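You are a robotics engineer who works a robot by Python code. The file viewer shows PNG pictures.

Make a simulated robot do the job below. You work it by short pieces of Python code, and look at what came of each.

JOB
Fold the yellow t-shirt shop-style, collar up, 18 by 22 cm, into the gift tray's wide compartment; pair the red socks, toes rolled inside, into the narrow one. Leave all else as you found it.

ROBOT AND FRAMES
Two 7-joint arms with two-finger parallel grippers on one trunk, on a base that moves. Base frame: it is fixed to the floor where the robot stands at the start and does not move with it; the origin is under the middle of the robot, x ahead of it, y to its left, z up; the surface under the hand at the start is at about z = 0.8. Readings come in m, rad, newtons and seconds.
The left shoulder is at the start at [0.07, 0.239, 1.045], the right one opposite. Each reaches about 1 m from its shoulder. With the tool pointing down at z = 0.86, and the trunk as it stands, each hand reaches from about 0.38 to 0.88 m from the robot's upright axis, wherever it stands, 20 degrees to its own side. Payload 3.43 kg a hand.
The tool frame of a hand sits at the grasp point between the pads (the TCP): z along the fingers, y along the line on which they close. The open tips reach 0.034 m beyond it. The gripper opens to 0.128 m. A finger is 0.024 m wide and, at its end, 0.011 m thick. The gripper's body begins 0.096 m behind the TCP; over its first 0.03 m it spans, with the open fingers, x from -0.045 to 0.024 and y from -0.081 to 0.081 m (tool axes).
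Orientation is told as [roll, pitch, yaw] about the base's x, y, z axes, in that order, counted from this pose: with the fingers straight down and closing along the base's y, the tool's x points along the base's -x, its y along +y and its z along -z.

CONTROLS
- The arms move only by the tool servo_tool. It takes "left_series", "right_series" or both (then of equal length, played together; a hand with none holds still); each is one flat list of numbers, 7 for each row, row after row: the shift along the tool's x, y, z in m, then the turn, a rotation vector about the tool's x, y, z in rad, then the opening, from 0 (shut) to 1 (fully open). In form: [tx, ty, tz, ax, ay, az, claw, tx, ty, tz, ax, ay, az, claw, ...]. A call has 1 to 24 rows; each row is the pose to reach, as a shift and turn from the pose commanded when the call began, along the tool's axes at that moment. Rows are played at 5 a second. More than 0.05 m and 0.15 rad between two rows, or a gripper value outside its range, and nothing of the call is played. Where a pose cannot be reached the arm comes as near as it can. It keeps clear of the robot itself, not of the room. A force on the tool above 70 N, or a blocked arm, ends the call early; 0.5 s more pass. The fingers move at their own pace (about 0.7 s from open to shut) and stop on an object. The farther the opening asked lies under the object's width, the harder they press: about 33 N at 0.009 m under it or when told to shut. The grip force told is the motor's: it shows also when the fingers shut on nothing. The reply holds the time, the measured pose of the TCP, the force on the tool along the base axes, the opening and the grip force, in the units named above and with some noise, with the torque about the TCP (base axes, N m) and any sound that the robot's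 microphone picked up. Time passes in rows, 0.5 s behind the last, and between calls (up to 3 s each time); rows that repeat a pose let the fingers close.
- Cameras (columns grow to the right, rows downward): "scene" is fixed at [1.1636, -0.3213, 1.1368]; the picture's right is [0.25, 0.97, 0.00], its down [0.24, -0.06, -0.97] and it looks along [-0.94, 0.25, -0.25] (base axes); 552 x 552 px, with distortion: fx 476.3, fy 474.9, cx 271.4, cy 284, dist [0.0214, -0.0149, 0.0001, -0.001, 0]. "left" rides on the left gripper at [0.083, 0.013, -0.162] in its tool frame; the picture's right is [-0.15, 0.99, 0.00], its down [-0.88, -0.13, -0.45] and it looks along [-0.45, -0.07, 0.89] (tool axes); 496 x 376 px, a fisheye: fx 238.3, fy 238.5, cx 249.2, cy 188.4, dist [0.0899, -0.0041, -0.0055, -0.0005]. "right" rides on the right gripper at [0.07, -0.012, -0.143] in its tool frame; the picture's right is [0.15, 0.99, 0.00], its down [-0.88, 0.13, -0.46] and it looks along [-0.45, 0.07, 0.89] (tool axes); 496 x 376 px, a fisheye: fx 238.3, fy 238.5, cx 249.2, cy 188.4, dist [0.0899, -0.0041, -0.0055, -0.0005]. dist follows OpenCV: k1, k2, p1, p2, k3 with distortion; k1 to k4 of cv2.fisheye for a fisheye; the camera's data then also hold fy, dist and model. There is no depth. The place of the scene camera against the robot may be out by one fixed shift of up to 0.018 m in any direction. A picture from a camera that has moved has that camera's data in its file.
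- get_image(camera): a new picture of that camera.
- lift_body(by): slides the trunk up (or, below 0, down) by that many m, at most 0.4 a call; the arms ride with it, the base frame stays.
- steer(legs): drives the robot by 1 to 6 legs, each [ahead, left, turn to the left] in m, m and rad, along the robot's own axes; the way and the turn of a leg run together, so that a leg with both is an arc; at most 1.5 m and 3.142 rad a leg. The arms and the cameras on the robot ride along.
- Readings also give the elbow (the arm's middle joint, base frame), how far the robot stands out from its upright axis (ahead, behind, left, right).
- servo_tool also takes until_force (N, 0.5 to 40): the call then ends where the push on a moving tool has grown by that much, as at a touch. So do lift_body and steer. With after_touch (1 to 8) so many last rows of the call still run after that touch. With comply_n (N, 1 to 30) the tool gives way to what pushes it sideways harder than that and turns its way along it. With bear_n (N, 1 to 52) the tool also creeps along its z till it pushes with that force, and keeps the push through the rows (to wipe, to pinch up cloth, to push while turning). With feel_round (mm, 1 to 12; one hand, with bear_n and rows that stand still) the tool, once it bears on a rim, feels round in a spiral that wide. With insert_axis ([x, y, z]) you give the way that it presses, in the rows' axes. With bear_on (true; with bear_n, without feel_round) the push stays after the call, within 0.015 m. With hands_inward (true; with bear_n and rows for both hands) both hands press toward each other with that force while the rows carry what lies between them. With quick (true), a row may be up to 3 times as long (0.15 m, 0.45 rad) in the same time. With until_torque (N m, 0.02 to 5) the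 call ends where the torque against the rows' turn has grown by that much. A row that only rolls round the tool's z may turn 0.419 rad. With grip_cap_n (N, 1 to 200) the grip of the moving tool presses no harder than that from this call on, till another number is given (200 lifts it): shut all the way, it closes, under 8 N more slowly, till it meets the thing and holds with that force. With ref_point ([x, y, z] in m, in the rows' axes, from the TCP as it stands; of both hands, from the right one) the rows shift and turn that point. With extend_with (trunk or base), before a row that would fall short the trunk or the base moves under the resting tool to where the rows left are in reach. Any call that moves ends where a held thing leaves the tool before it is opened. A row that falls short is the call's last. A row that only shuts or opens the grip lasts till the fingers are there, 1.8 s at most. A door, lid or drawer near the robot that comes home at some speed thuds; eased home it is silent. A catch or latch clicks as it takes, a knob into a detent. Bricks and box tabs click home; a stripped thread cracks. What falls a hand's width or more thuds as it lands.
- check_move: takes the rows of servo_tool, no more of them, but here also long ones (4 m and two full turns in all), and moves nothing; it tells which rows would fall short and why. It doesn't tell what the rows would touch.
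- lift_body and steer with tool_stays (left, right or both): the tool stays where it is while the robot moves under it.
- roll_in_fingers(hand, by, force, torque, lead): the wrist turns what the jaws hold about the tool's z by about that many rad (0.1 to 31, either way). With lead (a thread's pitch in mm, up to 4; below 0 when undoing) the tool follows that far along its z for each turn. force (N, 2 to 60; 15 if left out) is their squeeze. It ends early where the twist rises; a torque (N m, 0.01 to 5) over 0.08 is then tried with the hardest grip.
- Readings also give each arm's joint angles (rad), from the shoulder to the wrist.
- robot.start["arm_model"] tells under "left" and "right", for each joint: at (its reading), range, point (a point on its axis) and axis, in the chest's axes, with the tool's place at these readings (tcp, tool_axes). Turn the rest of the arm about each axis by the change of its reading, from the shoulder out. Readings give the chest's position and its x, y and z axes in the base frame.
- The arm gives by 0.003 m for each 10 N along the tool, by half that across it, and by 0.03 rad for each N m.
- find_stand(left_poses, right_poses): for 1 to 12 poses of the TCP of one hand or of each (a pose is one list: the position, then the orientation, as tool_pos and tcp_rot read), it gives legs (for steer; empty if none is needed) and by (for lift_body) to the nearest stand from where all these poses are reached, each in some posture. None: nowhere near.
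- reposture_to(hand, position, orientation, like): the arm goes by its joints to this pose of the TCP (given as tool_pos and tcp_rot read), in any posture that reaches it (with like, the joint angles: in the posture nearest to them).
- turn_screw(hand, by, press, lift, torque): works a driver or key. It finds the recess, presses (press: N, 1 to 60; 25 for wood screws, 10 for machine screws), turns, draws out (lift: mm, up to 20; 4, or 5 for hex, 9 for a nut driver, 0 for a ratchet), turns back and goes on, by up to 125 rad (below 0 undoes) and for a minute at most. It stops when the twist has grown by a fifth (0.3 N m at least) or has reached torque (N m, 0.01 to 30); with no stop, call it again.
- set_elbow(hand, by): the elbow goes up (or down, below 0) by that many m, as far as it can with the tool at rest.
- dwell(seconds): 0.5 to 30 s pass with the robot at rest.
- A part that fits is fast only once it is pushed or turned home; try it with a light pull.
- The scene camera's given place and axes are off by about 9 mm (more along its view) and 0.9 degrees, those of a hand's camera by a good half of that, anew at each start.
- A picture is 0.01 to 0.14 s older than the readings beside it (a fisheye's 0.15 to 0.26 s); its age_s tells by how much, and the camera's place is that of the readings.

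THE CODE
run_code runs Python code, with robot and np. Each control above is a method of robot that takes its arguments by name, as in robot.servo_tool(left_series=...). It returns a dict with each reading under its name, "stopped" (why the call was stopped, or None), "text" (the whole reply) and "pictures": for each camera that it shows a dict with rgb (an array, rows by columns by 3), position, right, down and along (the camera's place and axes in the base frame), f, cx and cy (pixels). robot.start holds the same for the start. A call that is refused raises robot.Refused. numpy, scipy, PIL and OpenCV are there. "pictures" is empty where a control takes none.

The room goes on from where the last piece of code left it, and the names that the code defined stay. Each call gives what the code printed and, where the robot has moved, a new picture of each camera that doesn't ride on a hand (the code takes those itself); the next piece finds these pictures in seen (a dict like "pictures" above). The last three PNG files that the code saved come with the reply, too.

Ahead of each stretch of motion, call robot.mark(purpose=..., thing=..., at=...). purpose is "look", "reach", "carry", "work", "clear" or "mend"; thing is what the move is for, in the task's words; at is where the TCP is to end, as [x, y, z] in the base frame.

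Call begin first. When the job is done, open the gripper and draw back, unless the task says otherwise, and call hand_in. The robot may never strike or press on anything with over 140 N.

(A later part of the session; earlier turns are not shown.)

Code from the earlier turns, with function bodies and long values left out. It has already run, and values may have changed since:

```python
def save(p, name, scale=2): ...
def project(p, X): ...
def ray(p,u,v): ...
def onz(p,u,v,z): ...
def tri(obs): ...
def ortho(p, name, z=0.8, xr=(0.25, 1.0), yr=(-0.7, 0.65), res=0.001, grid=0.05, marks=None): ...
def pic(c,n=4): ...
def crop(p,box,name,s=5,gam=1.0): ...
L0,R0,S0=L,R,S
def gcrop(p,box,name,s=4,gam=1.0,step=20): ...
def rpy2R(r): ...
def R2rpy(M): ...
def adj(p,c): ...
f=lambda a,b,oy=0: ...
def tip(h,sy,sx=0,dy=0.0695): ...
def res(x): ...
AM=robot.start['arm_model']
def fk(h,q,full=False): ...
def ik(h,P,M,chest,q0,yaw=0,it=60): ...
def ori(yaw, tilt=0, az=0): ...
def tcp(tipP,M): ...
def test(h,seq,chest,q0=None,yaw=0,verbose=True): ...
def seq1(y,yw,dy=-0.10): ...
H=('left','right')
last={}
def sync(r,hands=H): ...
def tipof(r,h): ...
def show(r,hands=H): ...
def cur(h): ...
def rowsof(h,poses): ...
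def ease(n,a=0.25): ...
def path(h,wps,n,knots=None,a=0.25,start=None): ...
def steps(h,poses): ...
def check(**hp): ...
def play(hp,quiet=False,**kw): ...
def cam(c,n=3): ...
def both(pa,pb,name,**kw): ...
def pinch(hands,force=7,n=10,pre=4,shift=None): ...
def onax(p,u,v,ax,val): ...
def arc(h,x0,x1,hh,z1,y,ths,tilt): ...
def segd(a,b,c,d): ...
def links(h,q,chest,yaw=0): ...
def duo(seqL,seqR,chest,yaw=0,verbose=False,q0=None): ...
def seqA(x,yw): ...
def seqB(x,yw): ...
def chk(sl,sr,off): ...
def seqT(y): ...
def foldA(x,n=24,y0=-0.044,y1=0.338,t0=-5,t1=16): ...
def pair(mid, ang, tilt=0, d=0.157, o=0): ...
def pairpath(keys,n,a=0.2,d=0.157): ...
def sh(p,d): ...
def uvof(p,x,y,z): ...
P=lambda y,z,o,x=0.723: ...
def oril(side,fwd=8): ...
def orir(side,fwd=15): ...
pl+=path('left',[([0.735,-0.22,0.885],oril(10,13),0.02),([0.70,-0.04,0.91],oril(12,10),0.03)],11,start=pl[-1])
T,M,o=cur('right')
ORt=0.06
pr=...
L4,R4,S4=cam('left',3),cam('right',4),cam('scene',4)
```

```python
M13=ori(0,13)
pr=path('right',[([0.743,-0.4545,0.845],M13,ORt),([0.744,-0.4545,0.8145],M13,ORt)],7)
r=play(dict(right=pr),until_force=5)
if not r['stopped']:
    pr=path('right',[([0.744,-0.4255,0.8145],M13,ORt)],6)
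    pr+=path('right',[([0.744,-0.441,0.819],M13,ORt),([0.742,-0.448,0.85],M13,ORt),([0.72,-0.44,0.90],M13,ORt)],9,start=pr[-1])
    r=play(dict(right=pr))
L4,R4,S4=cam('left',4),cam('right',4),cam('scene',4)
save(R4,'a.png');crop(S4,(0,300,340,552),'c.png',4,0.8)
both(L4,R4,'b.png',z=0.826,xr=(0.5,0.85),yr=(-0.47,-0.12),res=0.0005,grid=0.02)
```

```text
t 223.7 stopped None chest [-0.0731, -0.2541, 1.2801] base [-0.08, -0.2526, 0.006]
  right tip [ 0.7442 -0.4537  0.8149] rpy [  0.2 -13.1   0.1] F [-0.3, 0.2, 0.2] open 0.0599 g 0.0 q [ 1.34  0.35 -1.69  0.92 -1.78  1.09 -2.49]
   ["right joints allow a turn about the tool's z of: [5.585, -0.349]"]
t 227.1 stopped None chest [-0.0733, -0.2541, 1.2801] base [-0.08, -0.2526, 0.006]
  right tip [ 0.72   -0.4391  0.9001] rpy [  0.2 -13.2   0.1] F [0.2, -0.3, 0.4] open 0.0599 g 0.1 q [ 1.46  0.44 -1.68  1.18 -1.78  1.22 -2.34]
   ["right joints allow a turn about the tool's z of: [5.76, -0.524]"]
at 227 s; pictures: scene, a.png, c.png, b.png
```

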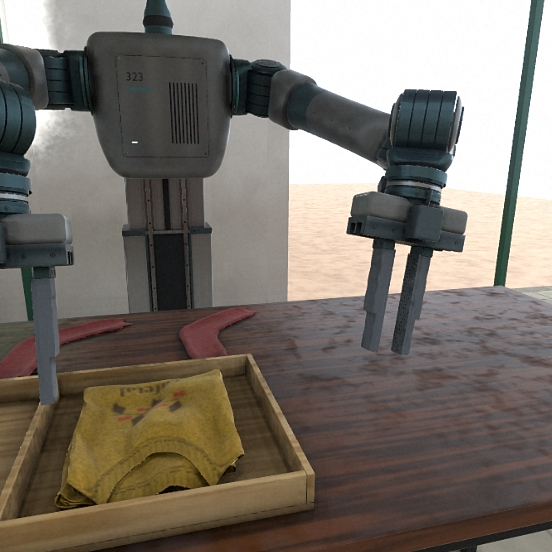

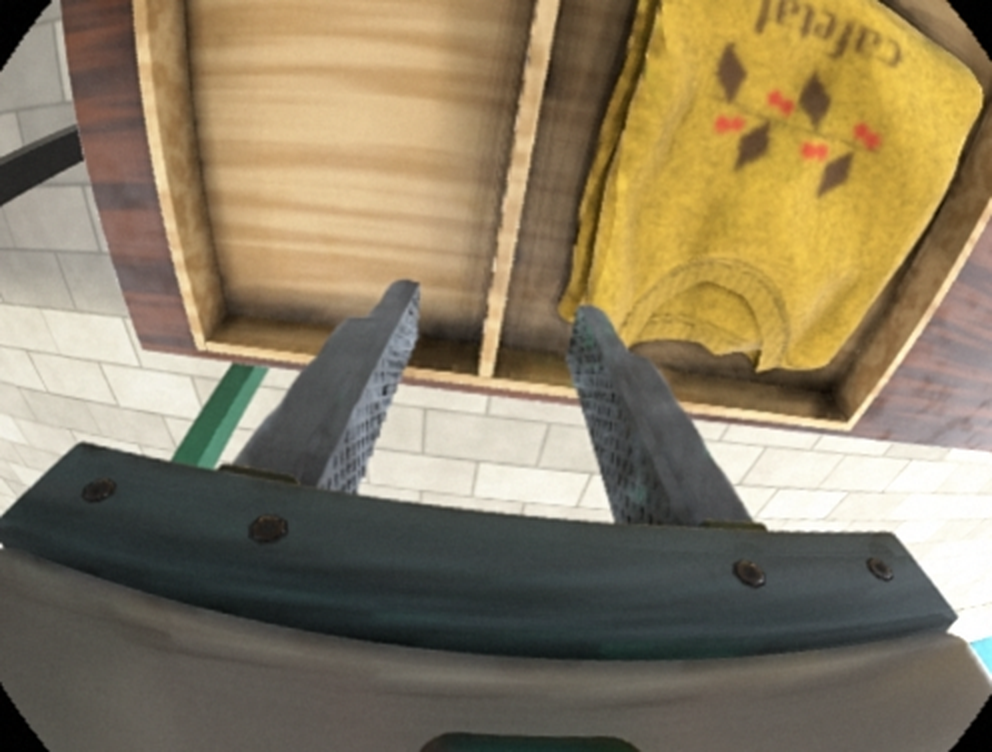

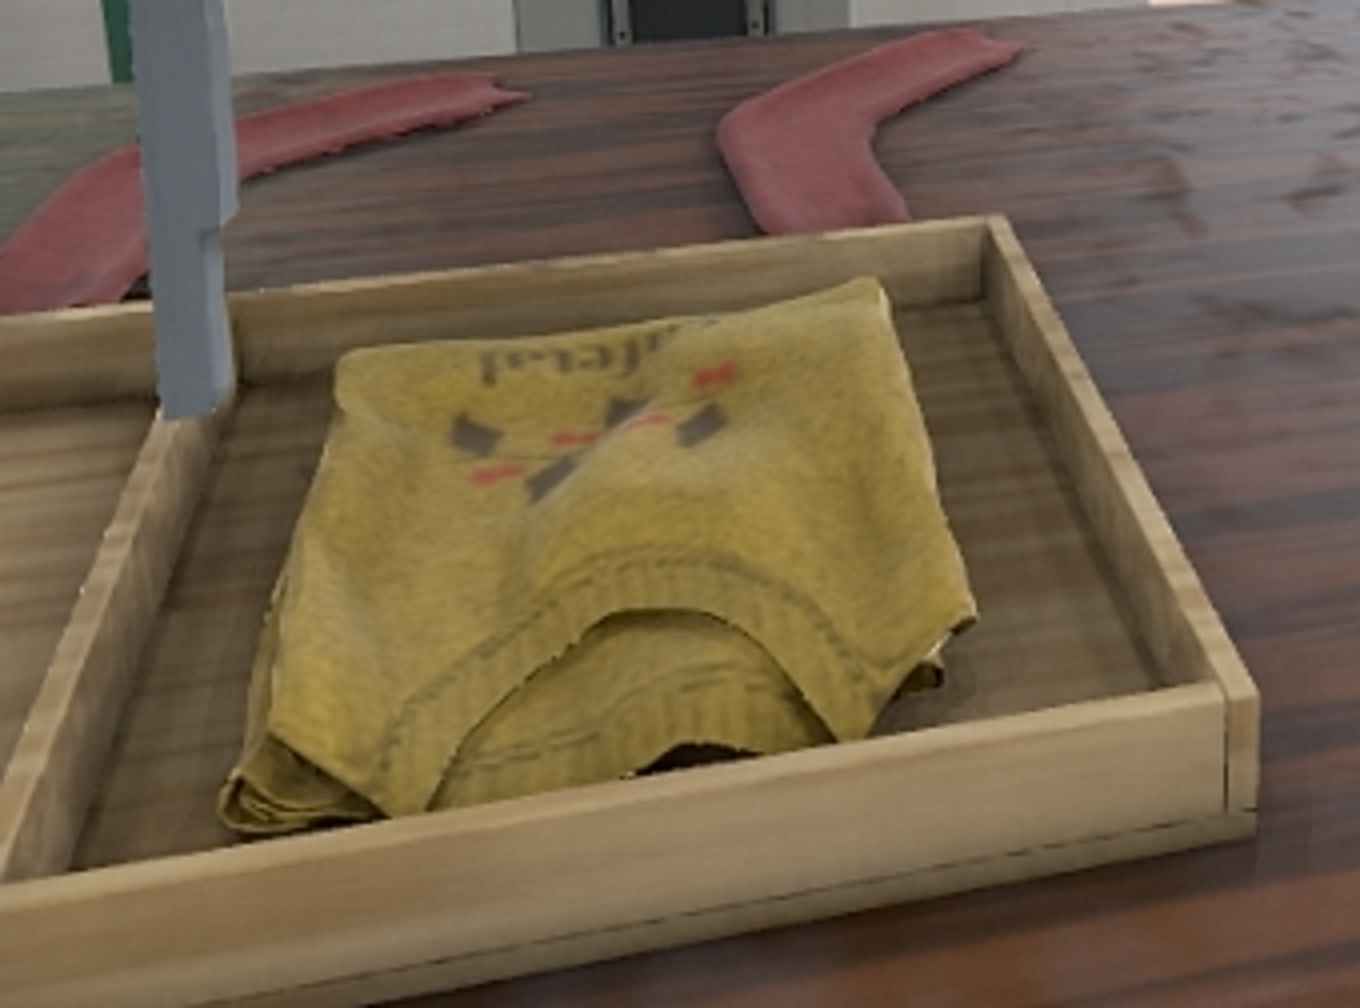

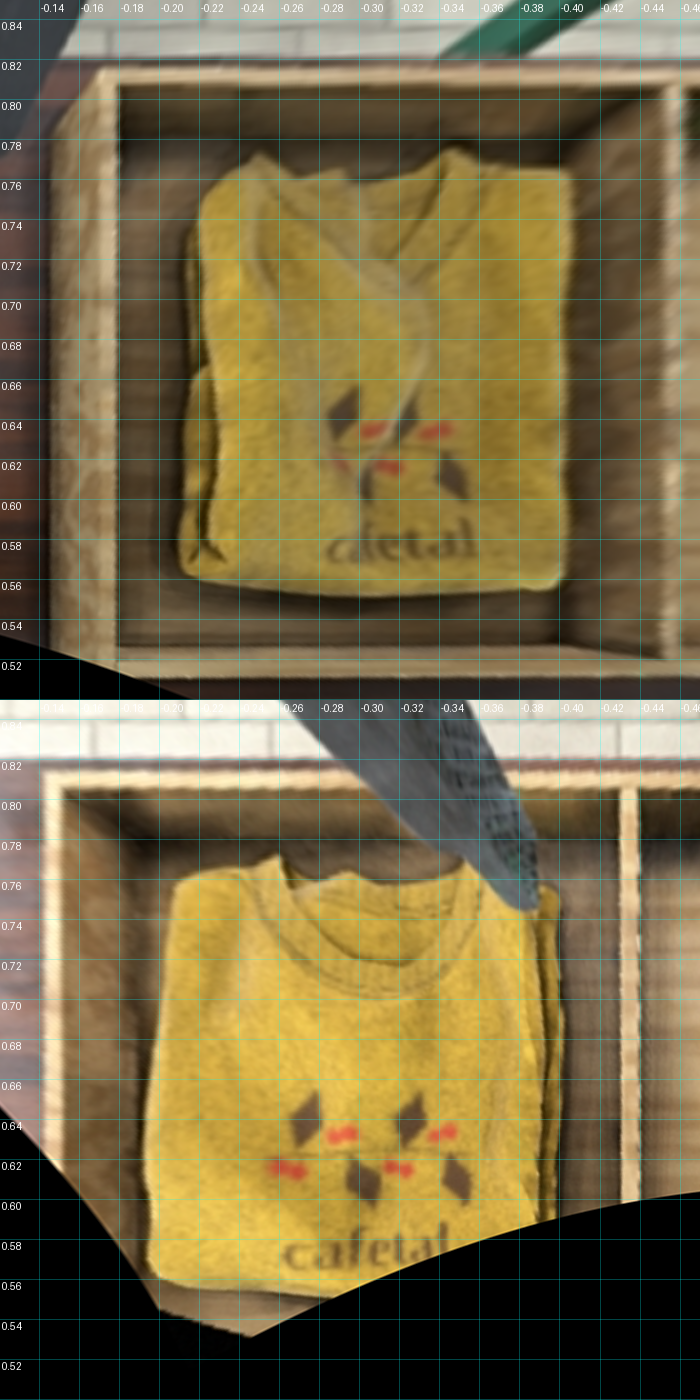

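```python
import inspect
ps=cam('scene',3); pl=cam('left',3); pr=cam('right',3)
save(ps,'s.png',2); save(pl,'l.png',2); save(pr,'r.png',2)
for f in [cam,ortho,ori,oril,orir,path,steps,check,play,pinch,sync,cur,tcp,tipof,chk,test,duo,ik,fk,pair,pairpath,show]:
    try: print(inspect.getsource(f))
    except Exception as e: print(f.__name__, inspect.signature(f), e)
```

```text
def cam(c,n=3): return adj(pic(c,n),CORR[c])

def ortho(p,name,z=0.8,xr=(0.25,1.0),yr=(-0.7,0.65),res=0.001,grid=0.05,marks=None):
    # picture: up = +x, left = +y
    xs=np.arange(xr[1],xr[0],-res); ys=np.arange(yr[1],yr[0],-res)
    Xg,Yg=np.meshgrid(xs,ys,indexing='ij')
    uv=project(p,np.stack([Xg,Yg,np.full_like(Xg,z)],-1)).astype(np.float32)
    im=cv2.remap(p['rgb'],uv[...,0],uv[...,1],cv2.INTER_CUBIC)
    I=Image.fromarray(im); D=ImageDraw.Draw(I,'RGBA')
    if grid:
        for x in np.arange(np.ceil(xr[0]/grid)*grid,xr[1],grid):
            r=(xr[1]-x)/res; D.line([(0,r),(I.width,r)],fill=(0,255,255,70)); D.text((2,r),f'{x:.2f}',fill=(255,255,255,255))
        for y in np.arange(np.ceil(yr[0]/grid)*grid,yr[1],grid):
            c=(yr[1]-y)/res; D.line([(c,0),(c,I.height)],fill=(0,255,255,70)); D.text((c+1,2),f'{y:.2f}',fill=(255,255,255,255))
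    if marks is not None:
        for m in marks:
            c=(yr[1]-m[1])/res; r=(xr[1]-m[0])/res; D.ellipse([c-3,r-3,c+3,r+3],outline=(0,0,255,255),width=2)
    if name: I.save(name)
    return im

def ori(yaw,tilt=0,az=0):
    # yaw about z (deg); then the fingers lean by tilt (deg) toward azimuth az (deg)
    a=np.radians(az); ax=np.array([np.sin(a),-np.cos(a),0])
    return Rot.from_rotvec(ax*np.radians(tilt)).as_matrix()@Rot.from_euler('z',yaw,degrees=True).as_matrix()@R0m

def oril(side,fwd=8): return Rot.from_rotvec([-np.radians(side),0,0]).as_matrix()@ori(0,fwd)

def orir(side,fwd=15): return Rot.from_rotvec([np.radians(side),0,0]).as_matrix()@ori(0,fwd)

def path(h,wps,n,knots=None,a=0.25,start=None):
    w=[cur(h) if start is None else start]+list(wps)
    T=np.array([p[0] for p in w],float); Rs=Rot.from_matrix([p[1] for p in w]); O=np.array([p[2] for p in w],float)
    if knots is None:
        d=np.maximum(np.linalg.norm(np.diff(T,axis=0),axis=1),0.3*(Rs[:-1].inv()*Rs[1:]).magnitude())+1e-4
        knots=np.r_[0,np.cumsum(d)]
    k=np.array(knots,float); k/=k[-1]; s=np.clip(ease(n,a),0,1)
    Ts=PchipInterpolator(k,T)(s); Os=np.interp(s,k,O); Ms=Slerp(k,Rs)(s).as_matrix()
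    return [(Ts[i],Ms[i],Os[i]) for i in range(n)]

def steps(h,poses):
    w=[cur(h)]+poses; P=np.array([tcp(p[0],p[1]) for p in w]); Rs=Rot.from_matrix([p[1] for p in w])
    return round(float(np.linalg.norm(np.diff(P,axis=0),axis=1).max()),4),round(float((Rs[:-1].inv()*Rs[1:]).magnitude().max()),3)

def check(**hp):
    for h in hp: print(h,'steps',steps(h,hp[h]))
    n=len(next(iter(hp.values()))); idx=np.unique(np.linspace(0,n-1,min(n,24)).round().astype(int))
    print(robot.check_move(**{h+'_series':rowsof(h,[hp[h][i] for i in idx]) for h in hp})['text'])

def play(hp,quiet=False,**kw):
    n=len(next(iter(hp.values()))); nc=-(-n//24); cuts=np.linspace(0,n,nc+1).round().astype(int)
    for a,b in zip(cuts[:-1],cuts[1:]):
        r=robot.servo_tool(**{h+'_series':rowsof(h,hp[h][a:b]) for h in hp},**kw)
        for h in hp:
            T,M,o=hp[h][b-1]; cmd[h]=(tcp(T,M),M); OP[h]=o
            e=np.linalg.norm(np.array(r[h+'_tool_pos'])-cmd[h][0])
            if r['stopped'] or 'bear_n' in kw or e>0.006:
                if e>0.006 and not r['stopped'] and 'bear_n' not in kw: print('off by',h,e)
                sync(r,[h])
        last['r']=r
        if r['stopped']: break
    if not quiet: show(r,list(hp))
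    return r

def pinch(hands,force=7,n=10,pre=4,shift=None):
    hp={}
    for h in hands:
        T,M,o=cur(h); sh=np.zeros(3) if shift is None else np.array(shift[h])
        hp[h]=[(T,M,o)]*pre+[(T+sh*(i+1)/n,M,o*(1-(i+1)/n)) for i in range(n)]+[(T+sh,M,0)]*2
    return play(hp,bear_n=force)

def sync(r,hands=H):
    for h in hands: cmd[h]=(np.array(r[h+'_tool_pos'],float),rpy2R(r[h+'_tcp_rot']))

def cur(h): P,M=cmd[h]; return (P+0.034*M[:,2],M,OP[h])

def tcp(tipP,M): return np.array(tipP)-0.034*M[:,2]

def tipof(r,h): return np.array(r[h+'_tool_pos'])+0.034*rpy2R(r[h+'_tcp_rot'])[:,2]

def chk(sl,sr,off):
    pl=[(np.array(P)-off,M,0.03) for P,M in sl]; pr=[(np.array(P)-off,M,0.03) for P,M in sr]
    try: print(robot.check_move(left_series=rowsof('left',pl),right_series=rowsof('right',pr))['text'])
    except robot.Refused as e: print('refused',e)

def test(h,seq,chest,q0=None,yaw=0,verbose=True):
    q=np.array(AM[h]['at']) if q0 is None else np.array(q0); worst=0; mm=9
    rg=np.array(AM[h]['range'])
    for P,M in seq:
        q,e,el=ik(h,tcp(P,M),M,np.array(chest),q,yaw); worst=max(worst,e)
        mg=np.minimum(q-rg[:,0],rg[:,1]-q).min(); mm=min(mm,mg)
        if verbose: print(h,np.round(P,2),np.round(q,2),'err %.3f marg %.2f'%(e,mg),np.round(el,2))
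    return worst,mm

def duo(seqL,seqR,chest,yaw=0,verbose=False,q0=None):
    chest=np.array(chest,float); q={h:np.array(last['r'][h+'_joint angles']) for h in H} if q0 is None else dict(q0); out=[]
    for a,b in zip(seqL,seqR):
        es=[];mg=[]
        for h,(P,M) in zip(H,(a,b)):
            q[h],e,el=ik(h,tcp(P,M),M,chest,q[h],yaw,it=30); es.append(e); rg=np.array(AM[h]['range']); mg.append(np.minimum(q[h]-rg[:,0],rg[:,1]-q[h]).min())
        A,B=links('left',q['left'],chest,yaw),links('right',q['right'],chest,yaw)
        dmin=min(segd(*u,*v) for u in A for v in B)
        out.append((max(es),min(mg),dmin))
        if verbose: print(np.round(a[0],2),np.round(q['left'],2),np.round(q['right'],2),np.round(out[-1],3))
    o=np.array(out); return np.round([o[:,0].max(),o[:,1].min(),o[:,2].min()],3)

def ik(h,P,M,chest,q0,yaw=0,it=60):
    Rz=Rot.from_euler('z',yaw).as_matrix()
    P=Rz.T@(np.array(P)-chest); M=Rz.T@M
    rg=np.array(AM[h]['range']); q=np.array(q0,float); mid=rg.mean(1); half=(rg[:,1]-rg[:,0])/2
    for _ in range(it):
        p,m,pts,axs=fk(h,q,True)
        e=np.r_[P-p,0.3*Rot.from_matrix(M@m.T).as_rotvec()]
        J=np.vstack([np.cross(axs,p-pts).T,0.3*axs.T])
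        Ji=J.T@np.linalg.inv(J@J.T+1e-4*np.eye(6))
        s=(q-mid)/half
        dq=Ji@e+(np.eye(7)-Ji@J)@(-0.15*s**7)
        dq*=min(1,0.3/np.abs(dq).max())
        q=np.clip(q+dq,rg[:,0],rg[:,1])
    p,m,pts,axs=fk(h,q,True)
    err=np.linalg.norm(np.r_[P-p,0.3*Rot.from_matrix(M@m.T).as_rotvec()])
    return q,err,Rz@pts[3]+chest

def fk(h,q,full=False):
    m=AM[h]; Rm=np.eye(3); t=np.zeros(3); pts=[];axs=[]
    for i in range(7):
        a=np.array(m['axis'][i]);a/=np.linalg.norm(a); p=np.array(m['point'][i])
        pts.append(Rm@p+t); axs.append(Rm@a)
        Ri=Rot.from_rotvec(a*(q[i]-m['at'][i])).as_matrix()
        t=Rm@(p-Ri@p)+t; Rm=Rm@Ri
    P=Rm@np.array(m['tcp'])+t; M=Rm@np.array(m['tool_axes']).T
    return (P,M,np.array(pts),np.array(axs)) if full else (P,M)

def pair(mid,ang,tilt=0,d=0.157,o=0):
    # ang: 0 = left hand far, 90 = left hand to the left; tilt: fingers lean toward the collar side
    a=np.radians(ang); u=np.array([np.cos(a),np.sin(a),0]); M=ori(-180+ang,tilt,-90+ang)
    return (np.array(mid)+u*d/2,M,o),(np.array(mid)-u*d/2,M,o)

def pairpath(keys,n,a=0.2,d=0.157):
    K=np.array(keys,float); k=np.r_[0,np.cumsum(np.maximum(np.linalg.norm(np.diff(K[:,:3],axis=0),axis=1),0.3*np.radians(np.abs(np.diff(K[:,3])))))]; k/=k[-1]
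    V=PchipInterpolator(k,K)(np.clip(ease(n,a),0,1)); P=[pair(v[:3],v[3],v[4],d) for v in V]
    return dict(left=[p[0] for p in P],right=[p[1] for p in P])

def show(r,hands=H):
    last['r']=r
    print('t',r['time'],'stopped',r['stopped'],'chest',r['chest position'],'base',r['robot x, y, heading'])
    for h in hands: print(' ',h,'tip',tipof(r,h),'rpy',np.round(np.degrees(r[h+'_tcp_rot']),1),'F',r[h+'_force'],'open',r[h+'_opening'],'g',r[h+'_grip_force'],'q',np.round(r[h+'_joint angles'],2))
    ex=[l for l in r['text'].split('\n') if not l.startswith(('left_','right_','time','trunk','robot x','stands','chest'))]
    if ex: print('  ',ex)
at 227 s; pictures: s.png, l.png, r.png
```

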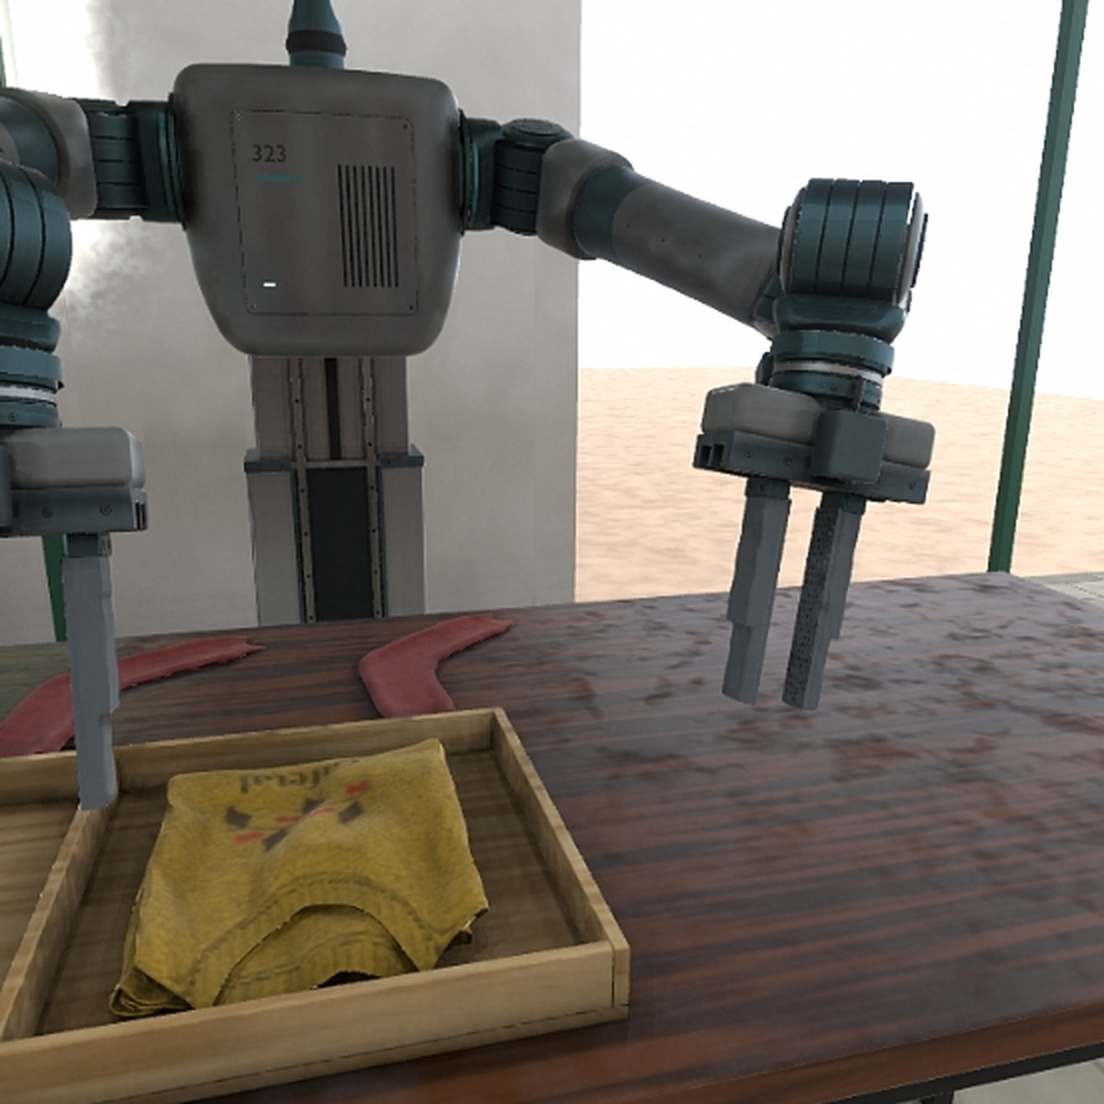

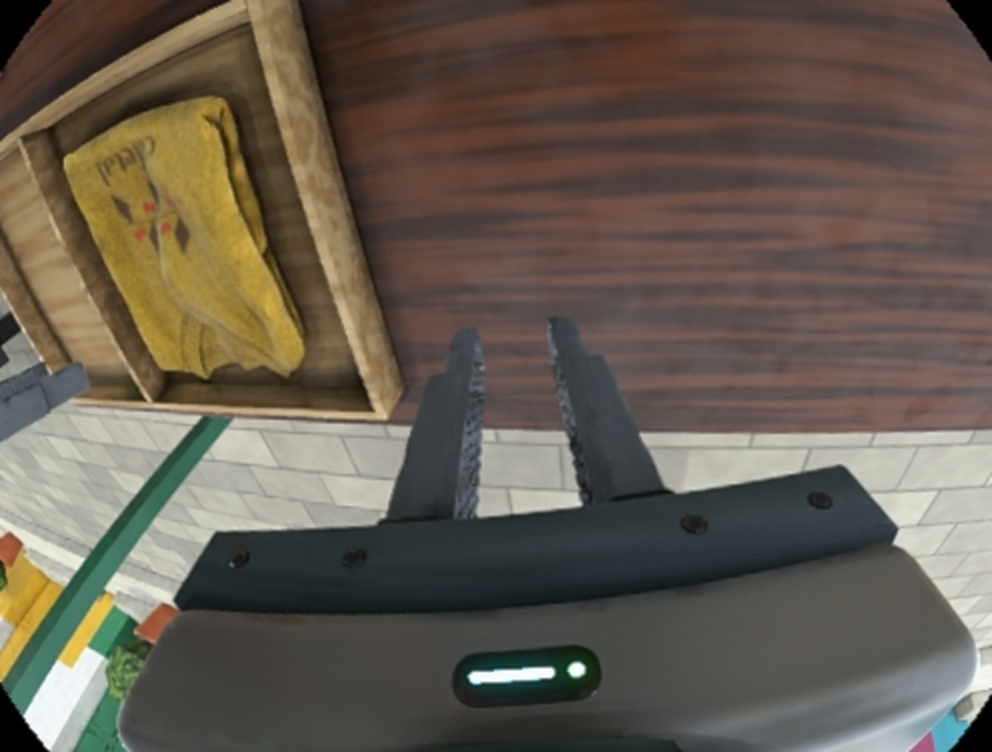

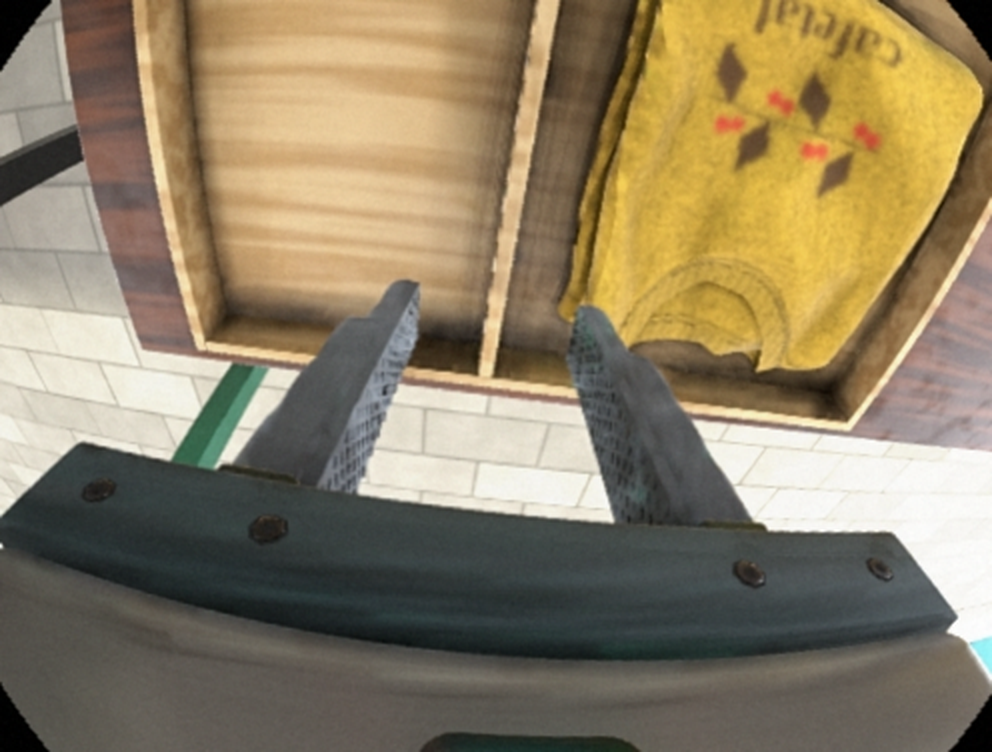

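```python
for h in H:
    print(h); print(np.round(AM[h]['range'],2).tolist()); print(np.round(AM[h]['point'],3).tolist()); print(np.round(AM[h]['axis'],2).tolist()); print(np.round(AM[h]['at'],2))
print(last['r']['text'])
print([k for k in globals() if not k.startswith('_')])
p0=robot.start['pictures']; print(p0.keys())
crop(ps,(0,280,300,400),'c.png',4,0.7)
ortho(sh(ps,[0.007,0.011,0]),'o.png',z=0.803,xr=(0.12,0.6),yr=(-0.65,0.0),res=0.0007)
```

```text
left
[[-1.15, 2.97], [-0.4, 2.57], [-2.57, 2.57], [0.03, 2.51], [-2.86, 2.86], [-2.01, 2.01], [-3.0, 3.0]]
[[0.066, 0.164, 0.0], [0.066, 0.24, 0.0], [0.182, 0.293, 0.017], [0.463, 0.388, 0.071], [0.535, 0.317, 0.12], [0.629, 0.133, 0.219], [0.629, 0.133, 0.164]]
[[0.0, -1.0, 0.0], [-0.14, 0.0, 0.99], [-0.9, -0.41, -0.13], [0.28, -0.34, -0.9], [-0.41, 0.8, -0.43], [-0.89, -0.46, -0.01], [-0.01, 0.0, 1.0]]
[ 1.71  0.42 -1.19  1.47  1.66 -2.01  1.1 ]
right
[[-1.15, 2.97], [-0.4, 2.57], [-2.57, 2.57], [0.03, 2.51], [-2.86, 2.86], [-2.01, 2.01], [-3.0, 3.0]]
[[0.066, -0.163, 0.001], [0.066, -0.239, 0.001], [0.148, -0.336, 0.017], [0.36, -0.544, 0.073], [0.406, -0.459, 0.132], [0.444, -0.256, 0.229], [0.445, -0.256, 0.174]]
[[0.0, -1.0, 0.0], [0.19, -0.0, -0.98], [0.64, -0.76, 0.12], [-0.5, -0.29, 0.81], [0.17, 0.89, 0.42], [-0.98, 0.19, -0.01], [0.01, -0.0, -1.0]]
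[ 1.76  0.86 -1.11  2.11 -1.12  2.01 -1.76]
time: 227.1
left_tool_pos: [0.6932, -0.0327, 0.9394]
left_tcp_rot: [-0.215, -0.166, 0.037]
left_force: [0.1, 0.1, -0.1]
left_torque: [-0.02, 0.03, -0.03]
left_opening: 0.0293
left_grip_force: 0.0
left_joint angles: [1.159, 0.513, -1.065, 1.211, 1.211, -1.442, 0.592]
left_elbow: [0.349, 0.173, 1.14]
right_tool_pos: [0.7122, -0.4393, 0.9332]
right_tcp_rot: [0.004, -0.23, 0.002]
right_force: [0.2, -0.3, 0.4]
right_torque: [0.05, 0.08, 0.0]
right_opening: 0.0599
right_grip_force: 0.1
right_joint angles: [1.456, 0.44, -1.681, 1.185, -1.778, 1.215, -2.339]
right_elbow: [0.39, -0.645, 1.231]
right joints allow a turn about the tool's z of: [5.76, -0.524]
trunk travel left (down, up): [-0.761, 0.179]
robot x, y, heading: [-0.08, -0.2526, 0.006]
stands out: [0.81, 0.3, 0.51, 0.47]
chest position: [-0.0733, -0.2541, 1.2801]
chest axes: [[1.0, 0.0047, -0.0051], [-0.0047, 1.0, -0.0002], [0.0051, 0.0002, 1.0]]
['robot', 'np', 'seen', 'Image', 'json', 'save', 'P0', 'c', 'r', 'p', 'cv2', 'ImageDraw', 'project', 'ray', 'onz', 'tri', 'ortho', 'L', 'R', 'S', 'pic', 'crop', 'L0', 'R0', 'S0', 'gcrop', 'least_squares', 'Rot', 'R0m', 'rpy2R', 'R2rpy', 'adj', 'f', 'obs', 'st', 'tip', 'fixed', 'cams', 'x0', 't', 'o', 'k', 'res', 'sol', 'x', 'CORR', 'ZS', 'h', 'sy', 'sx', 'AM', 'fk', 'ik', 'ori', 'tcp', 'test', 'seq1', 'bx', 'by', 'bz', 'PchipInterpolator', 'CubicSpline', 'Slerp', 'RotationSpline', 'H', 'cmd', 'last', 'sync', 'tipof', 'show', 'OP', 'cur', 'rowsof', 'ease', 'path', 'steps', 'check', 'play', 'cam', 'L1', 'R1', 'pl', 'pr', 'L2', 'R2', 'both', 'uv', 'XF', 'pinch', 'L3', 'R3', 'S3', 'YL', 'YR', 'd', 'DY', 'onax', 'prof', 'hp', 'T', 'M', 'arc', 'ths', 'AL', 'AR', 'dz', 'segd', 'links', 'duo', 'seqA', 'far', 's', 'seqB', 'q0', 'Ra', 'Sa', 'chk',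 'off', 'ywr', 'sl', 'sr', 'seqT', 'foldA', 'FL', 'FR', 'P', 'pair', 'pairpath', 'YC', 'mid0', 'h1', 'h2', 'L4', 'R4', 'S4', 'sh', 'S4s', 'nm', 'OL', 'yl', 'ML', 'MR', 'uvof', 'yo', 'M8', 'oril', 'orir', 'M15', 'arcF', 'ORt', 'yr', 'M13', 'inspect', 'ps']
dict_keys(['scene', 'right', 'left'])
at 227 s; pictures: c.png, o.png
```

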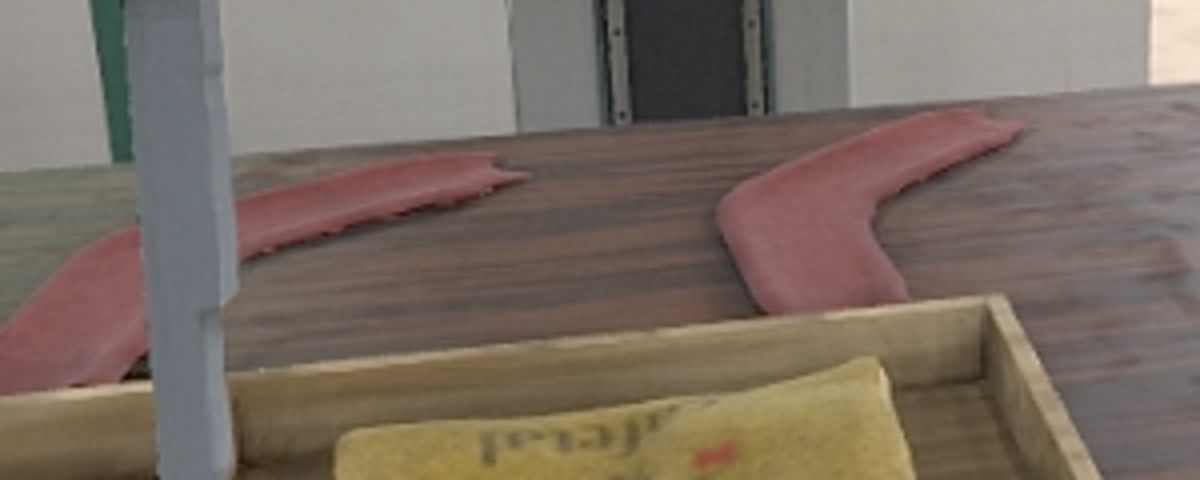

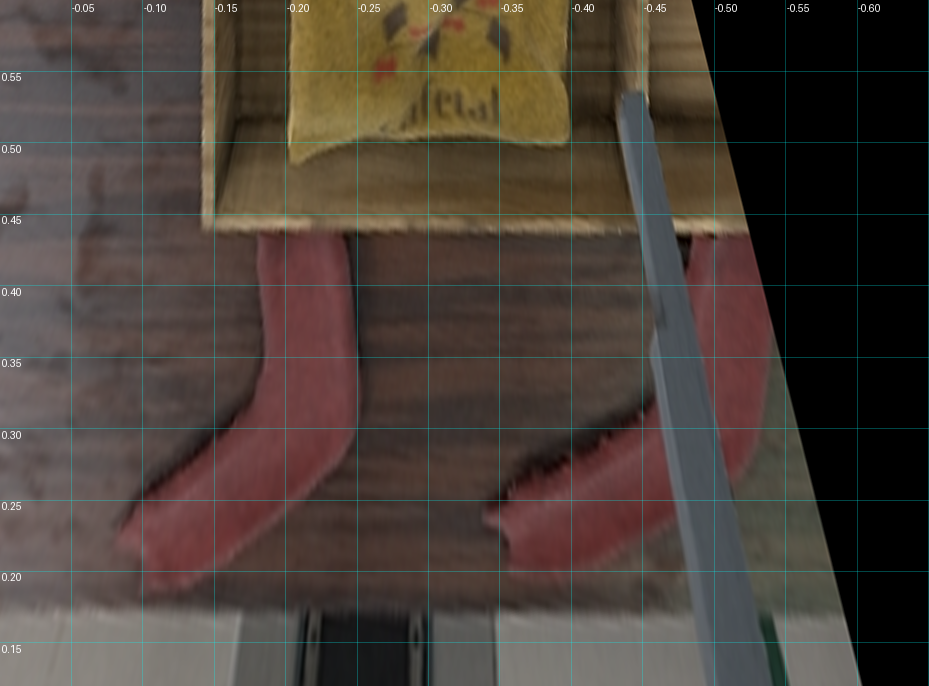

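```python
for nm in ['L0','R0','L1','R1','L2','R2','L3','R3','L4','R4']:
    p=globals()[nm]; print(nm,np.round(p['position'],2),np.round(p['along'],2))
a=ortho(sh(R0,[0.007,0.010,0]),'o1.png',z=0.803,xr=(0.12,0.6),yr=(-0.65,0.0),res=0.0007)
save(R0,'r0.png',2)
print({k:robot.start[k] for k in robot.start if 'stand' in k or 'chest' in k})
```

```text
L0 [0.56 0.14 1.18] [ 0.45 -0.07 -0.89]
R0 [ 0.39 -0.27  1.18] [ 0.45  0.07 -0.89]
L1 [0.48 0.14 1.18] [ 0.44 -0.06 -0.89]
R1 [ 0.39 -0.27  1.18] [ 0.45  0.07 -0.89]
L2 [0.57 0.52 1.06] [-0.06 -0.44 -0.89]
R2 [0.56 0.12 1.04] [ 0.08 -0.45 -0.89]
L3 [ 0.5  -0.13  1.  ] [ 0.35 -0.44 -0.83]
R3 [ 0.49 -0.31  0.98] [ 0.47 -0.45 -0.76]
L4 [0.58 0.   1.08] [ 0.59 -0.23 -0.77]
R4 [ 0.61 -0.45  1.05] [ 0.64  0.08 -0.76]
{'stands out': [0.69, 0.3, 0.47, 0.62], 'chest position': [0.0045, -0.0007, 1.0445], 'chest axes': [[1.0, 0.0, -0.0043], [0.0, 1.0, 0.0007], [0.0043, -0.0007, 1.0]]}
at 227 s; pictures: o1.png, r0.png
```

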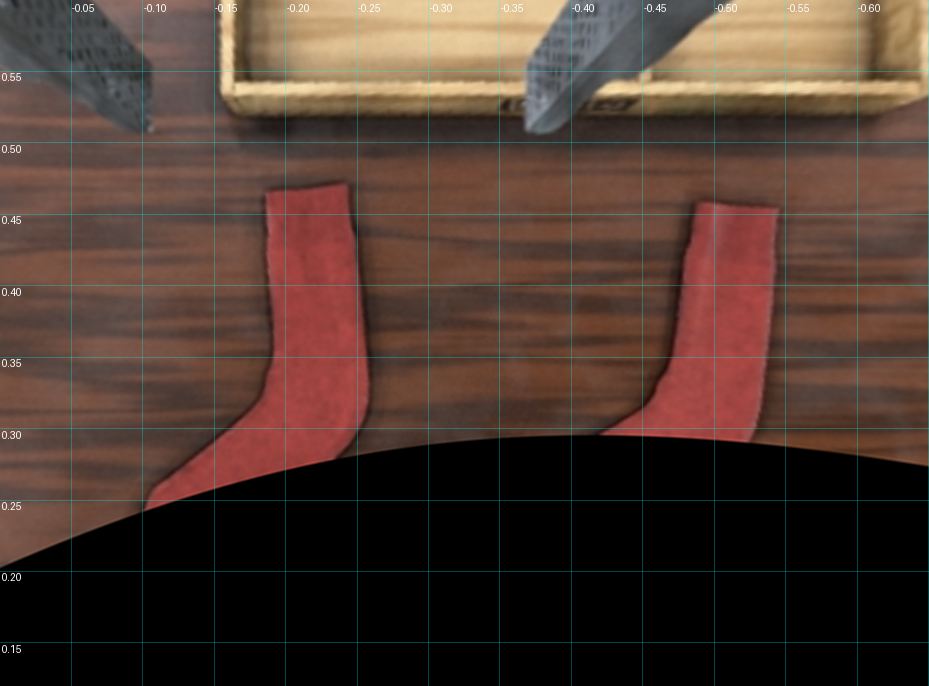

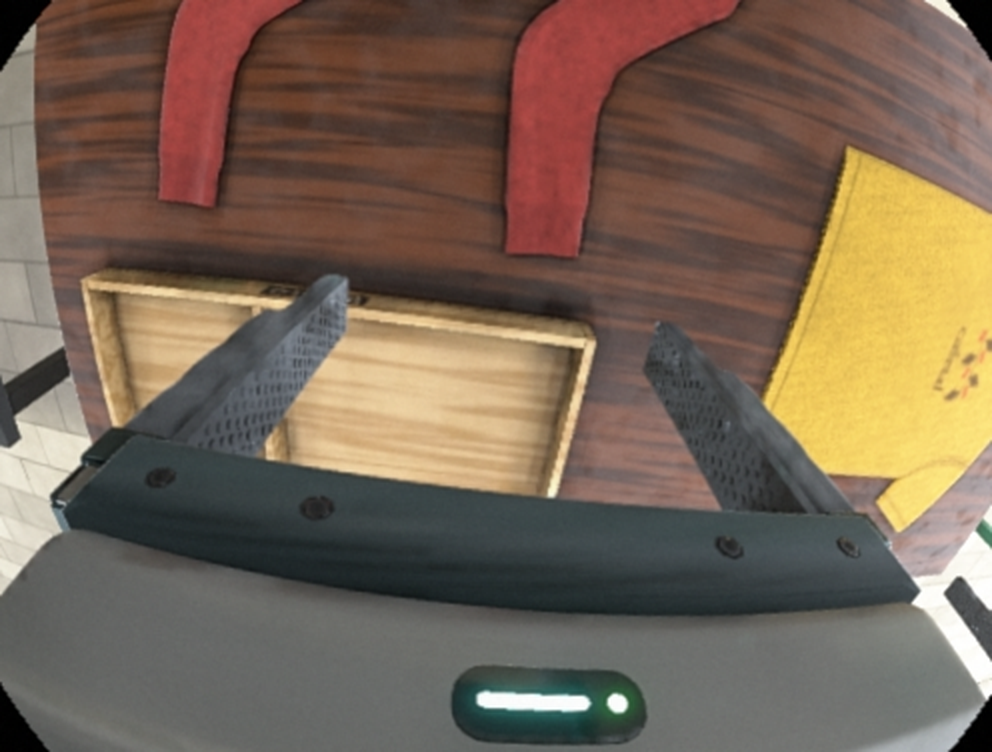

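```python
import time
def oa(az,lean,flip=False):
    # closing line along azimuth az; lean>0: the hand's body leans toward az (fingers point back)
    return ori(az-90+(180 if flip else 0),lean,az+180)
toe1=np.array([0.205,-0.10]); uf=np.array([np.cos(np.radians(-49)),np.sin(np.radians(-49))])
def S1(s,z=0.805): 
    return np.r_[toe1+uf*s,z] if s<0.157 else np.r_[toe1+uf*0.157+[s-0.157,0],z]
def seqs(flipL,flipR):
    tl=[((0.218,-0.352,0.90),oa(-60,0,flipL)),((0.218,-0.352,0.803),oa(-60,-5,flipL)),(S1(0,0.9),oa(-49,0,flipL)),(S1(0),oa(-49,-5,flipL))]
    tr=[((0.456,-0.516,0.90),oa(-8,0)),((0.456,-0.516,0.803),oa(-8,5)),((0.469,-0.215,0.9),oa(3,0)),((0.469,-0.215,0.81),oa(3,5))]
    def folds(fl): return [(S1(0),oa(-49,-8,fl)),(S1(0.085,0.82),oa(-49,40,fl)),(S1(0.05),oa(-49,-25,fl)),(S1(0.15,0.83),oa(-35,40,fl)),(S1(0.11),oa(-35,-30,fl)),(S1(0.23,0.83),oa(-5,38,fl))]
    carry=[(S1(0.25),oa(0,0)),((0.55,-0.4,0.93),oa(0,-10)),((0.655,-0.526,0.812),oa(0,-20))]
    return tl,tr,folds(flipL),folds(flipR),carry
qn={h:np.array(last['r'][h+'_joint angles']) for h in H}
t0=time.time()
for bx,by,hd,cz in [(-0.2,-0.25,0,1.28),(-0.2,-0.25,0,1.4),(-0.28,-0.25,0,1.28),(-0.2,-0.33,0,1.3),(-0.2,-0.33,15,1.3),(-0.18,-0.42,25,1.3),(-0.14,-0.25,0,1.42)]:
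    ch=(bx+0.005,by,cz); yw=np.radians(hd)
    tl,tr,fl,fr,ca=seqs(False,False); tl2,_,fl2,fr2,_=seqs(True,True)
    f_=lambda h,s: np.round(test(h,s,ch,qn[h],yw,False),3)
    print((bx,by,hd,cz),'tl',f_('left',tl),'tl2',f_('left',tl2),'tr',f_('right',tr),'fl',f_('left',fl),'fl2',f_('left',fl2),'fr',f_('right',fr),'ca',f_('right',ca))
print(time.time()-t0)
```

```text
(-0.2, -0.25, 0, 1.28) tl [0.    0.159] tl2 [0.    0.159] tr [0.    0.422] fl [0.    0.193] fl2 [0.    0.193] fr [0.    0.146] ca [0.    0.557]
(-0.2, -0.25, 0, 1.4) tl [0.    0.322] tl2 [0.    0.322] tr [0.   0.28] fl [0.026 0.063] fl2 [0.031 0.19 ] fr [0.037 0.031] ca [0.002 0.157]
(-0.28, -0.25, 0, 1.28) tl [0.    0.394] tl2 [0.    0.393] tr [0.013 0.082] fl [0.052 0.   ] fl2 [0.054 0.067] fr [0.062 0.   ] ca [0.046 0.3  ]
(-0.2, -0.33, 0, 1.3) tl [0.    0.145] tl2 [0.    0.145] tr [0.    0.176] fl [0.    0.225] fl2 [0.    0.225] fr [0.031 0.   ] ca [0.    0.362]
(-0.2, -0.33, 15, 1.3) tl [0.    0.335] tl2 [0.    0.335] tr [0.    0.623] fl [0.033 0.   ] fl2 [0.032 0.127] fr [0.    0.219] ca [0.    0.683]
(-0.18, -0.42, 25, 1.3) tl [0.    0.414] tl2 [0.   0.42] tr [0.    0.591] fl [0.044 0.122] fl2 [0.048 0.105] fr [0.    0.196] ca [0.    0.654]
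(-0.14, -0.25, 0, 1.42) tl [0.    0.216] tl2 [0.    0.216] tr [0.    0.413] fl [0.    0.326] fl2 [0.    0.278] fr [0.    0.141] ca [0.    0.537]
3.3387317657470703
at 227 s; pictures: none, as the robot has not moved
```

```python
robot.mark(purpose='reach',thing='red socks',at=[0.456,-0.516,0.837])
r=robot.steer(legs=[[-0.11,0,0]]); sync(r); show(r)
hp=dict(left=path('left',[((0.36,-0.18,0.95),ori(15,3,0),0.034),((0.222,-0.345,0.93),oa(-62,-5),0.034)],17),
        right=path('right',[((0.456,-0.514,0.93),oa(-8,5),0.034)],17))
check(**hp)
```

```text
t 229.2 stopped None chest [-0.1811, -0.2545, 1.2801] base [-0.1906, -0.2592, -0.0]
  left tip [ 0.5917 -0.0409  0.9073] rpy [-12.3  -9.8   2. ] F [0.4, 0.3, -0.3] open 0.0293 g 0.1 q [ 1.16  0.52 -1.06  1.22  1.21 -1.44  0.59]
  right tip [ 0.6114 -0.4404  0.9004] rpy [  0.2 -13.1   0.1] F [0.0, 0.0, -0.5] open 0.0599 g 0.0 q [ 1.46  0.44 -1.68  1.19 -1.78  1.22 -2.34]
left steps (0.0791, 0.275)
right steps (0.0121, 0.125)
every row is in reach
at 229 s; pictures: scene
```

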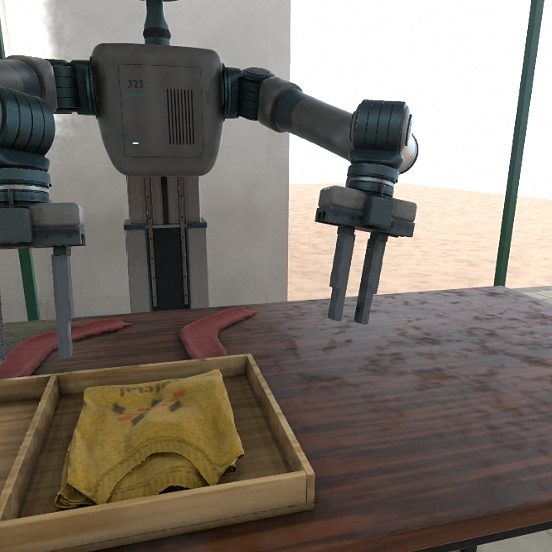

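```python
hp=dict(left=path('left',[((0.222,-0.345,0.93),oa(-62,-5,True),0.034)],16),
        right=path('right',[((0.456,-0.514,0.93),oa(-8,5),0.034)],16))
check(**hp)
assert steps('left',hp['left'])[0]<0.05 and steps('right',hp['right'])[1]<0.15
r=play(hp)
L5=cam('left',3); R5=cam('right',3); S5=cam('scene',3)
save(L5,'l.png',2); save(R5,'r.png',2)
both(L5,R5,'o.png',z=0.805,xr=(0.12,0.56),yr=(-0.62,-0.03),res=0.0008)
```

```text
left steps (0.0366, 0.039)
right steps (0.0128, 0.132)
every row is in reach
t 233.8 stopped None chest [-0.1822, -0.2565, 1.28] base [-0.1906, -0.2592, -0.0]
  left tip [ 0.222  -0.3453  0.9296] rpy [-4.8 -0.2 28.2] F [0.4, -0.6, 0.3] open 0.0336 g 0.1 q [ 1.21  0.1  -1.45  2.07  1.22 -1.75  2.38]
  right tip [ 0.4557 -0.515   0.9301] rpy [ -5.1  -0.1 -98. ] F [3.1, -0.9, 4.4] open 0.0348 g 0.0 q [ 1.46  0.71 -1.6   1.55 -1.59  1.52 -0.59]
   ["left joints allow a turn about the tool's z of: [5.411, -0.698]", "right joints allow a turn about the tool's z of: [3.491, -2.269]"]
at 234 s; pictures: scene, l.png, r.png, o.png
```

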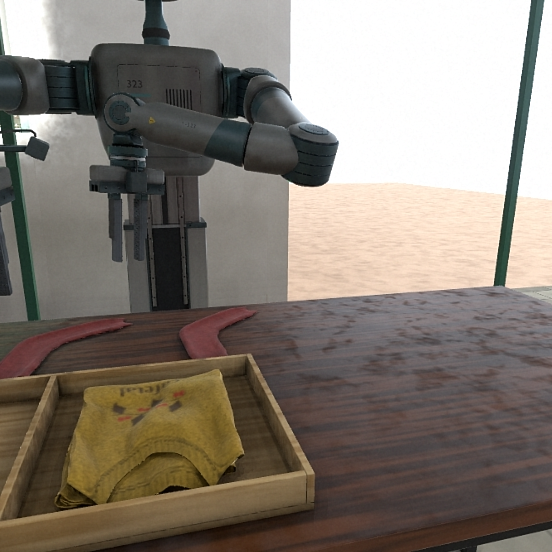

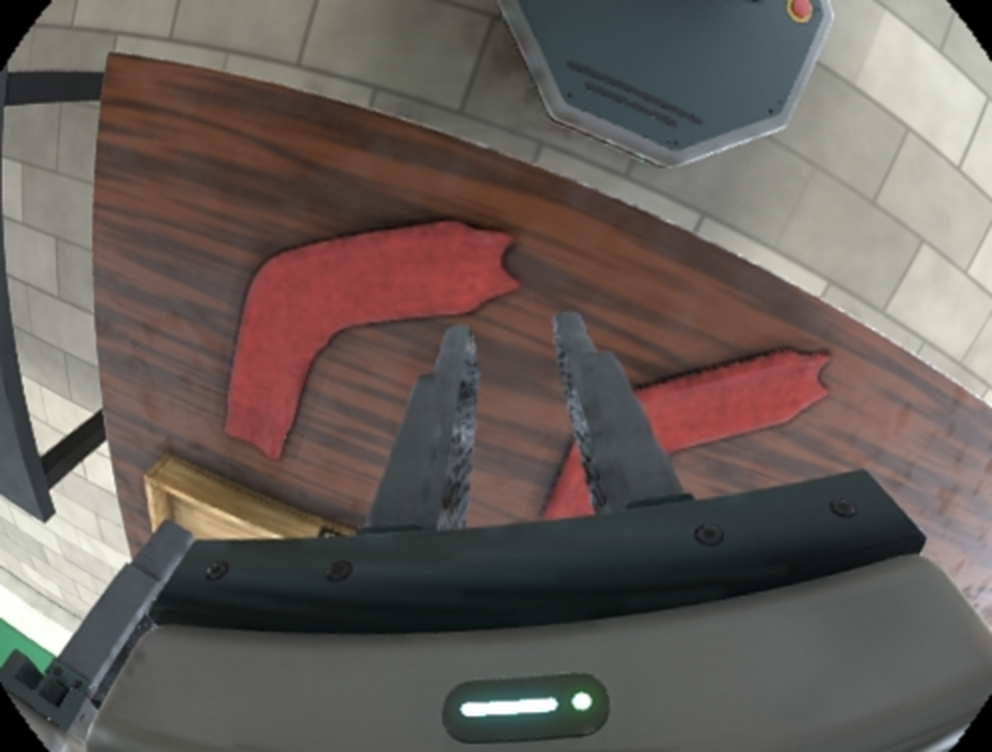

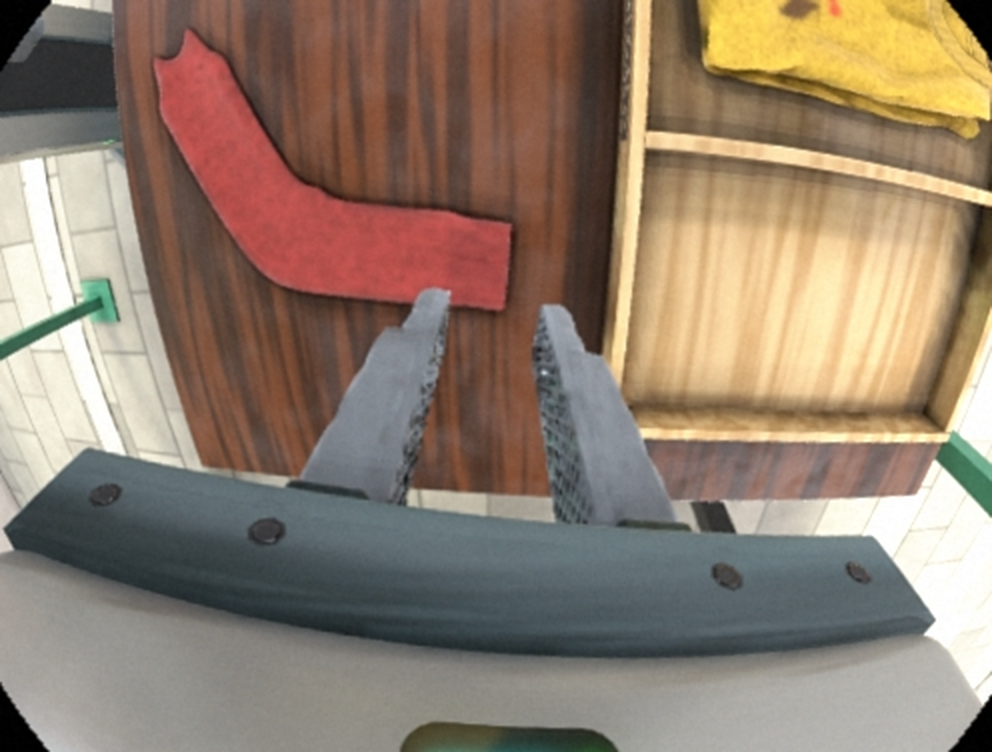

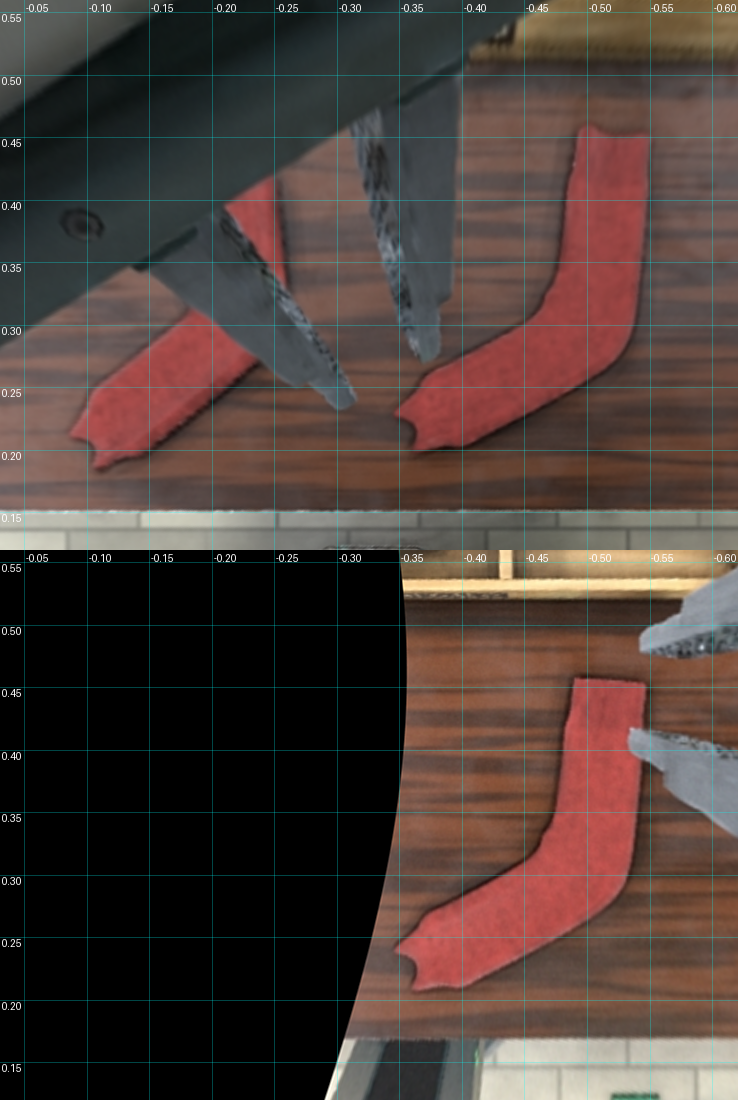

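```python
ortho(L5,'o1.png',z=0.804,xr=(0.16,0.36),yr=(-0.47,-0.05),res=0.0004,grid=0.02)
ortho(R5,'o2.png',z=0.804,xr=(0.16,0.5),yr=(-0.58,-0.32),res=0.0004,grid=0.02)
crop(S5,(0,290,280,390),'c.png',4,0.7)
```

```text
at 234 s; pictures: o1.png, o2.png, c.png
```

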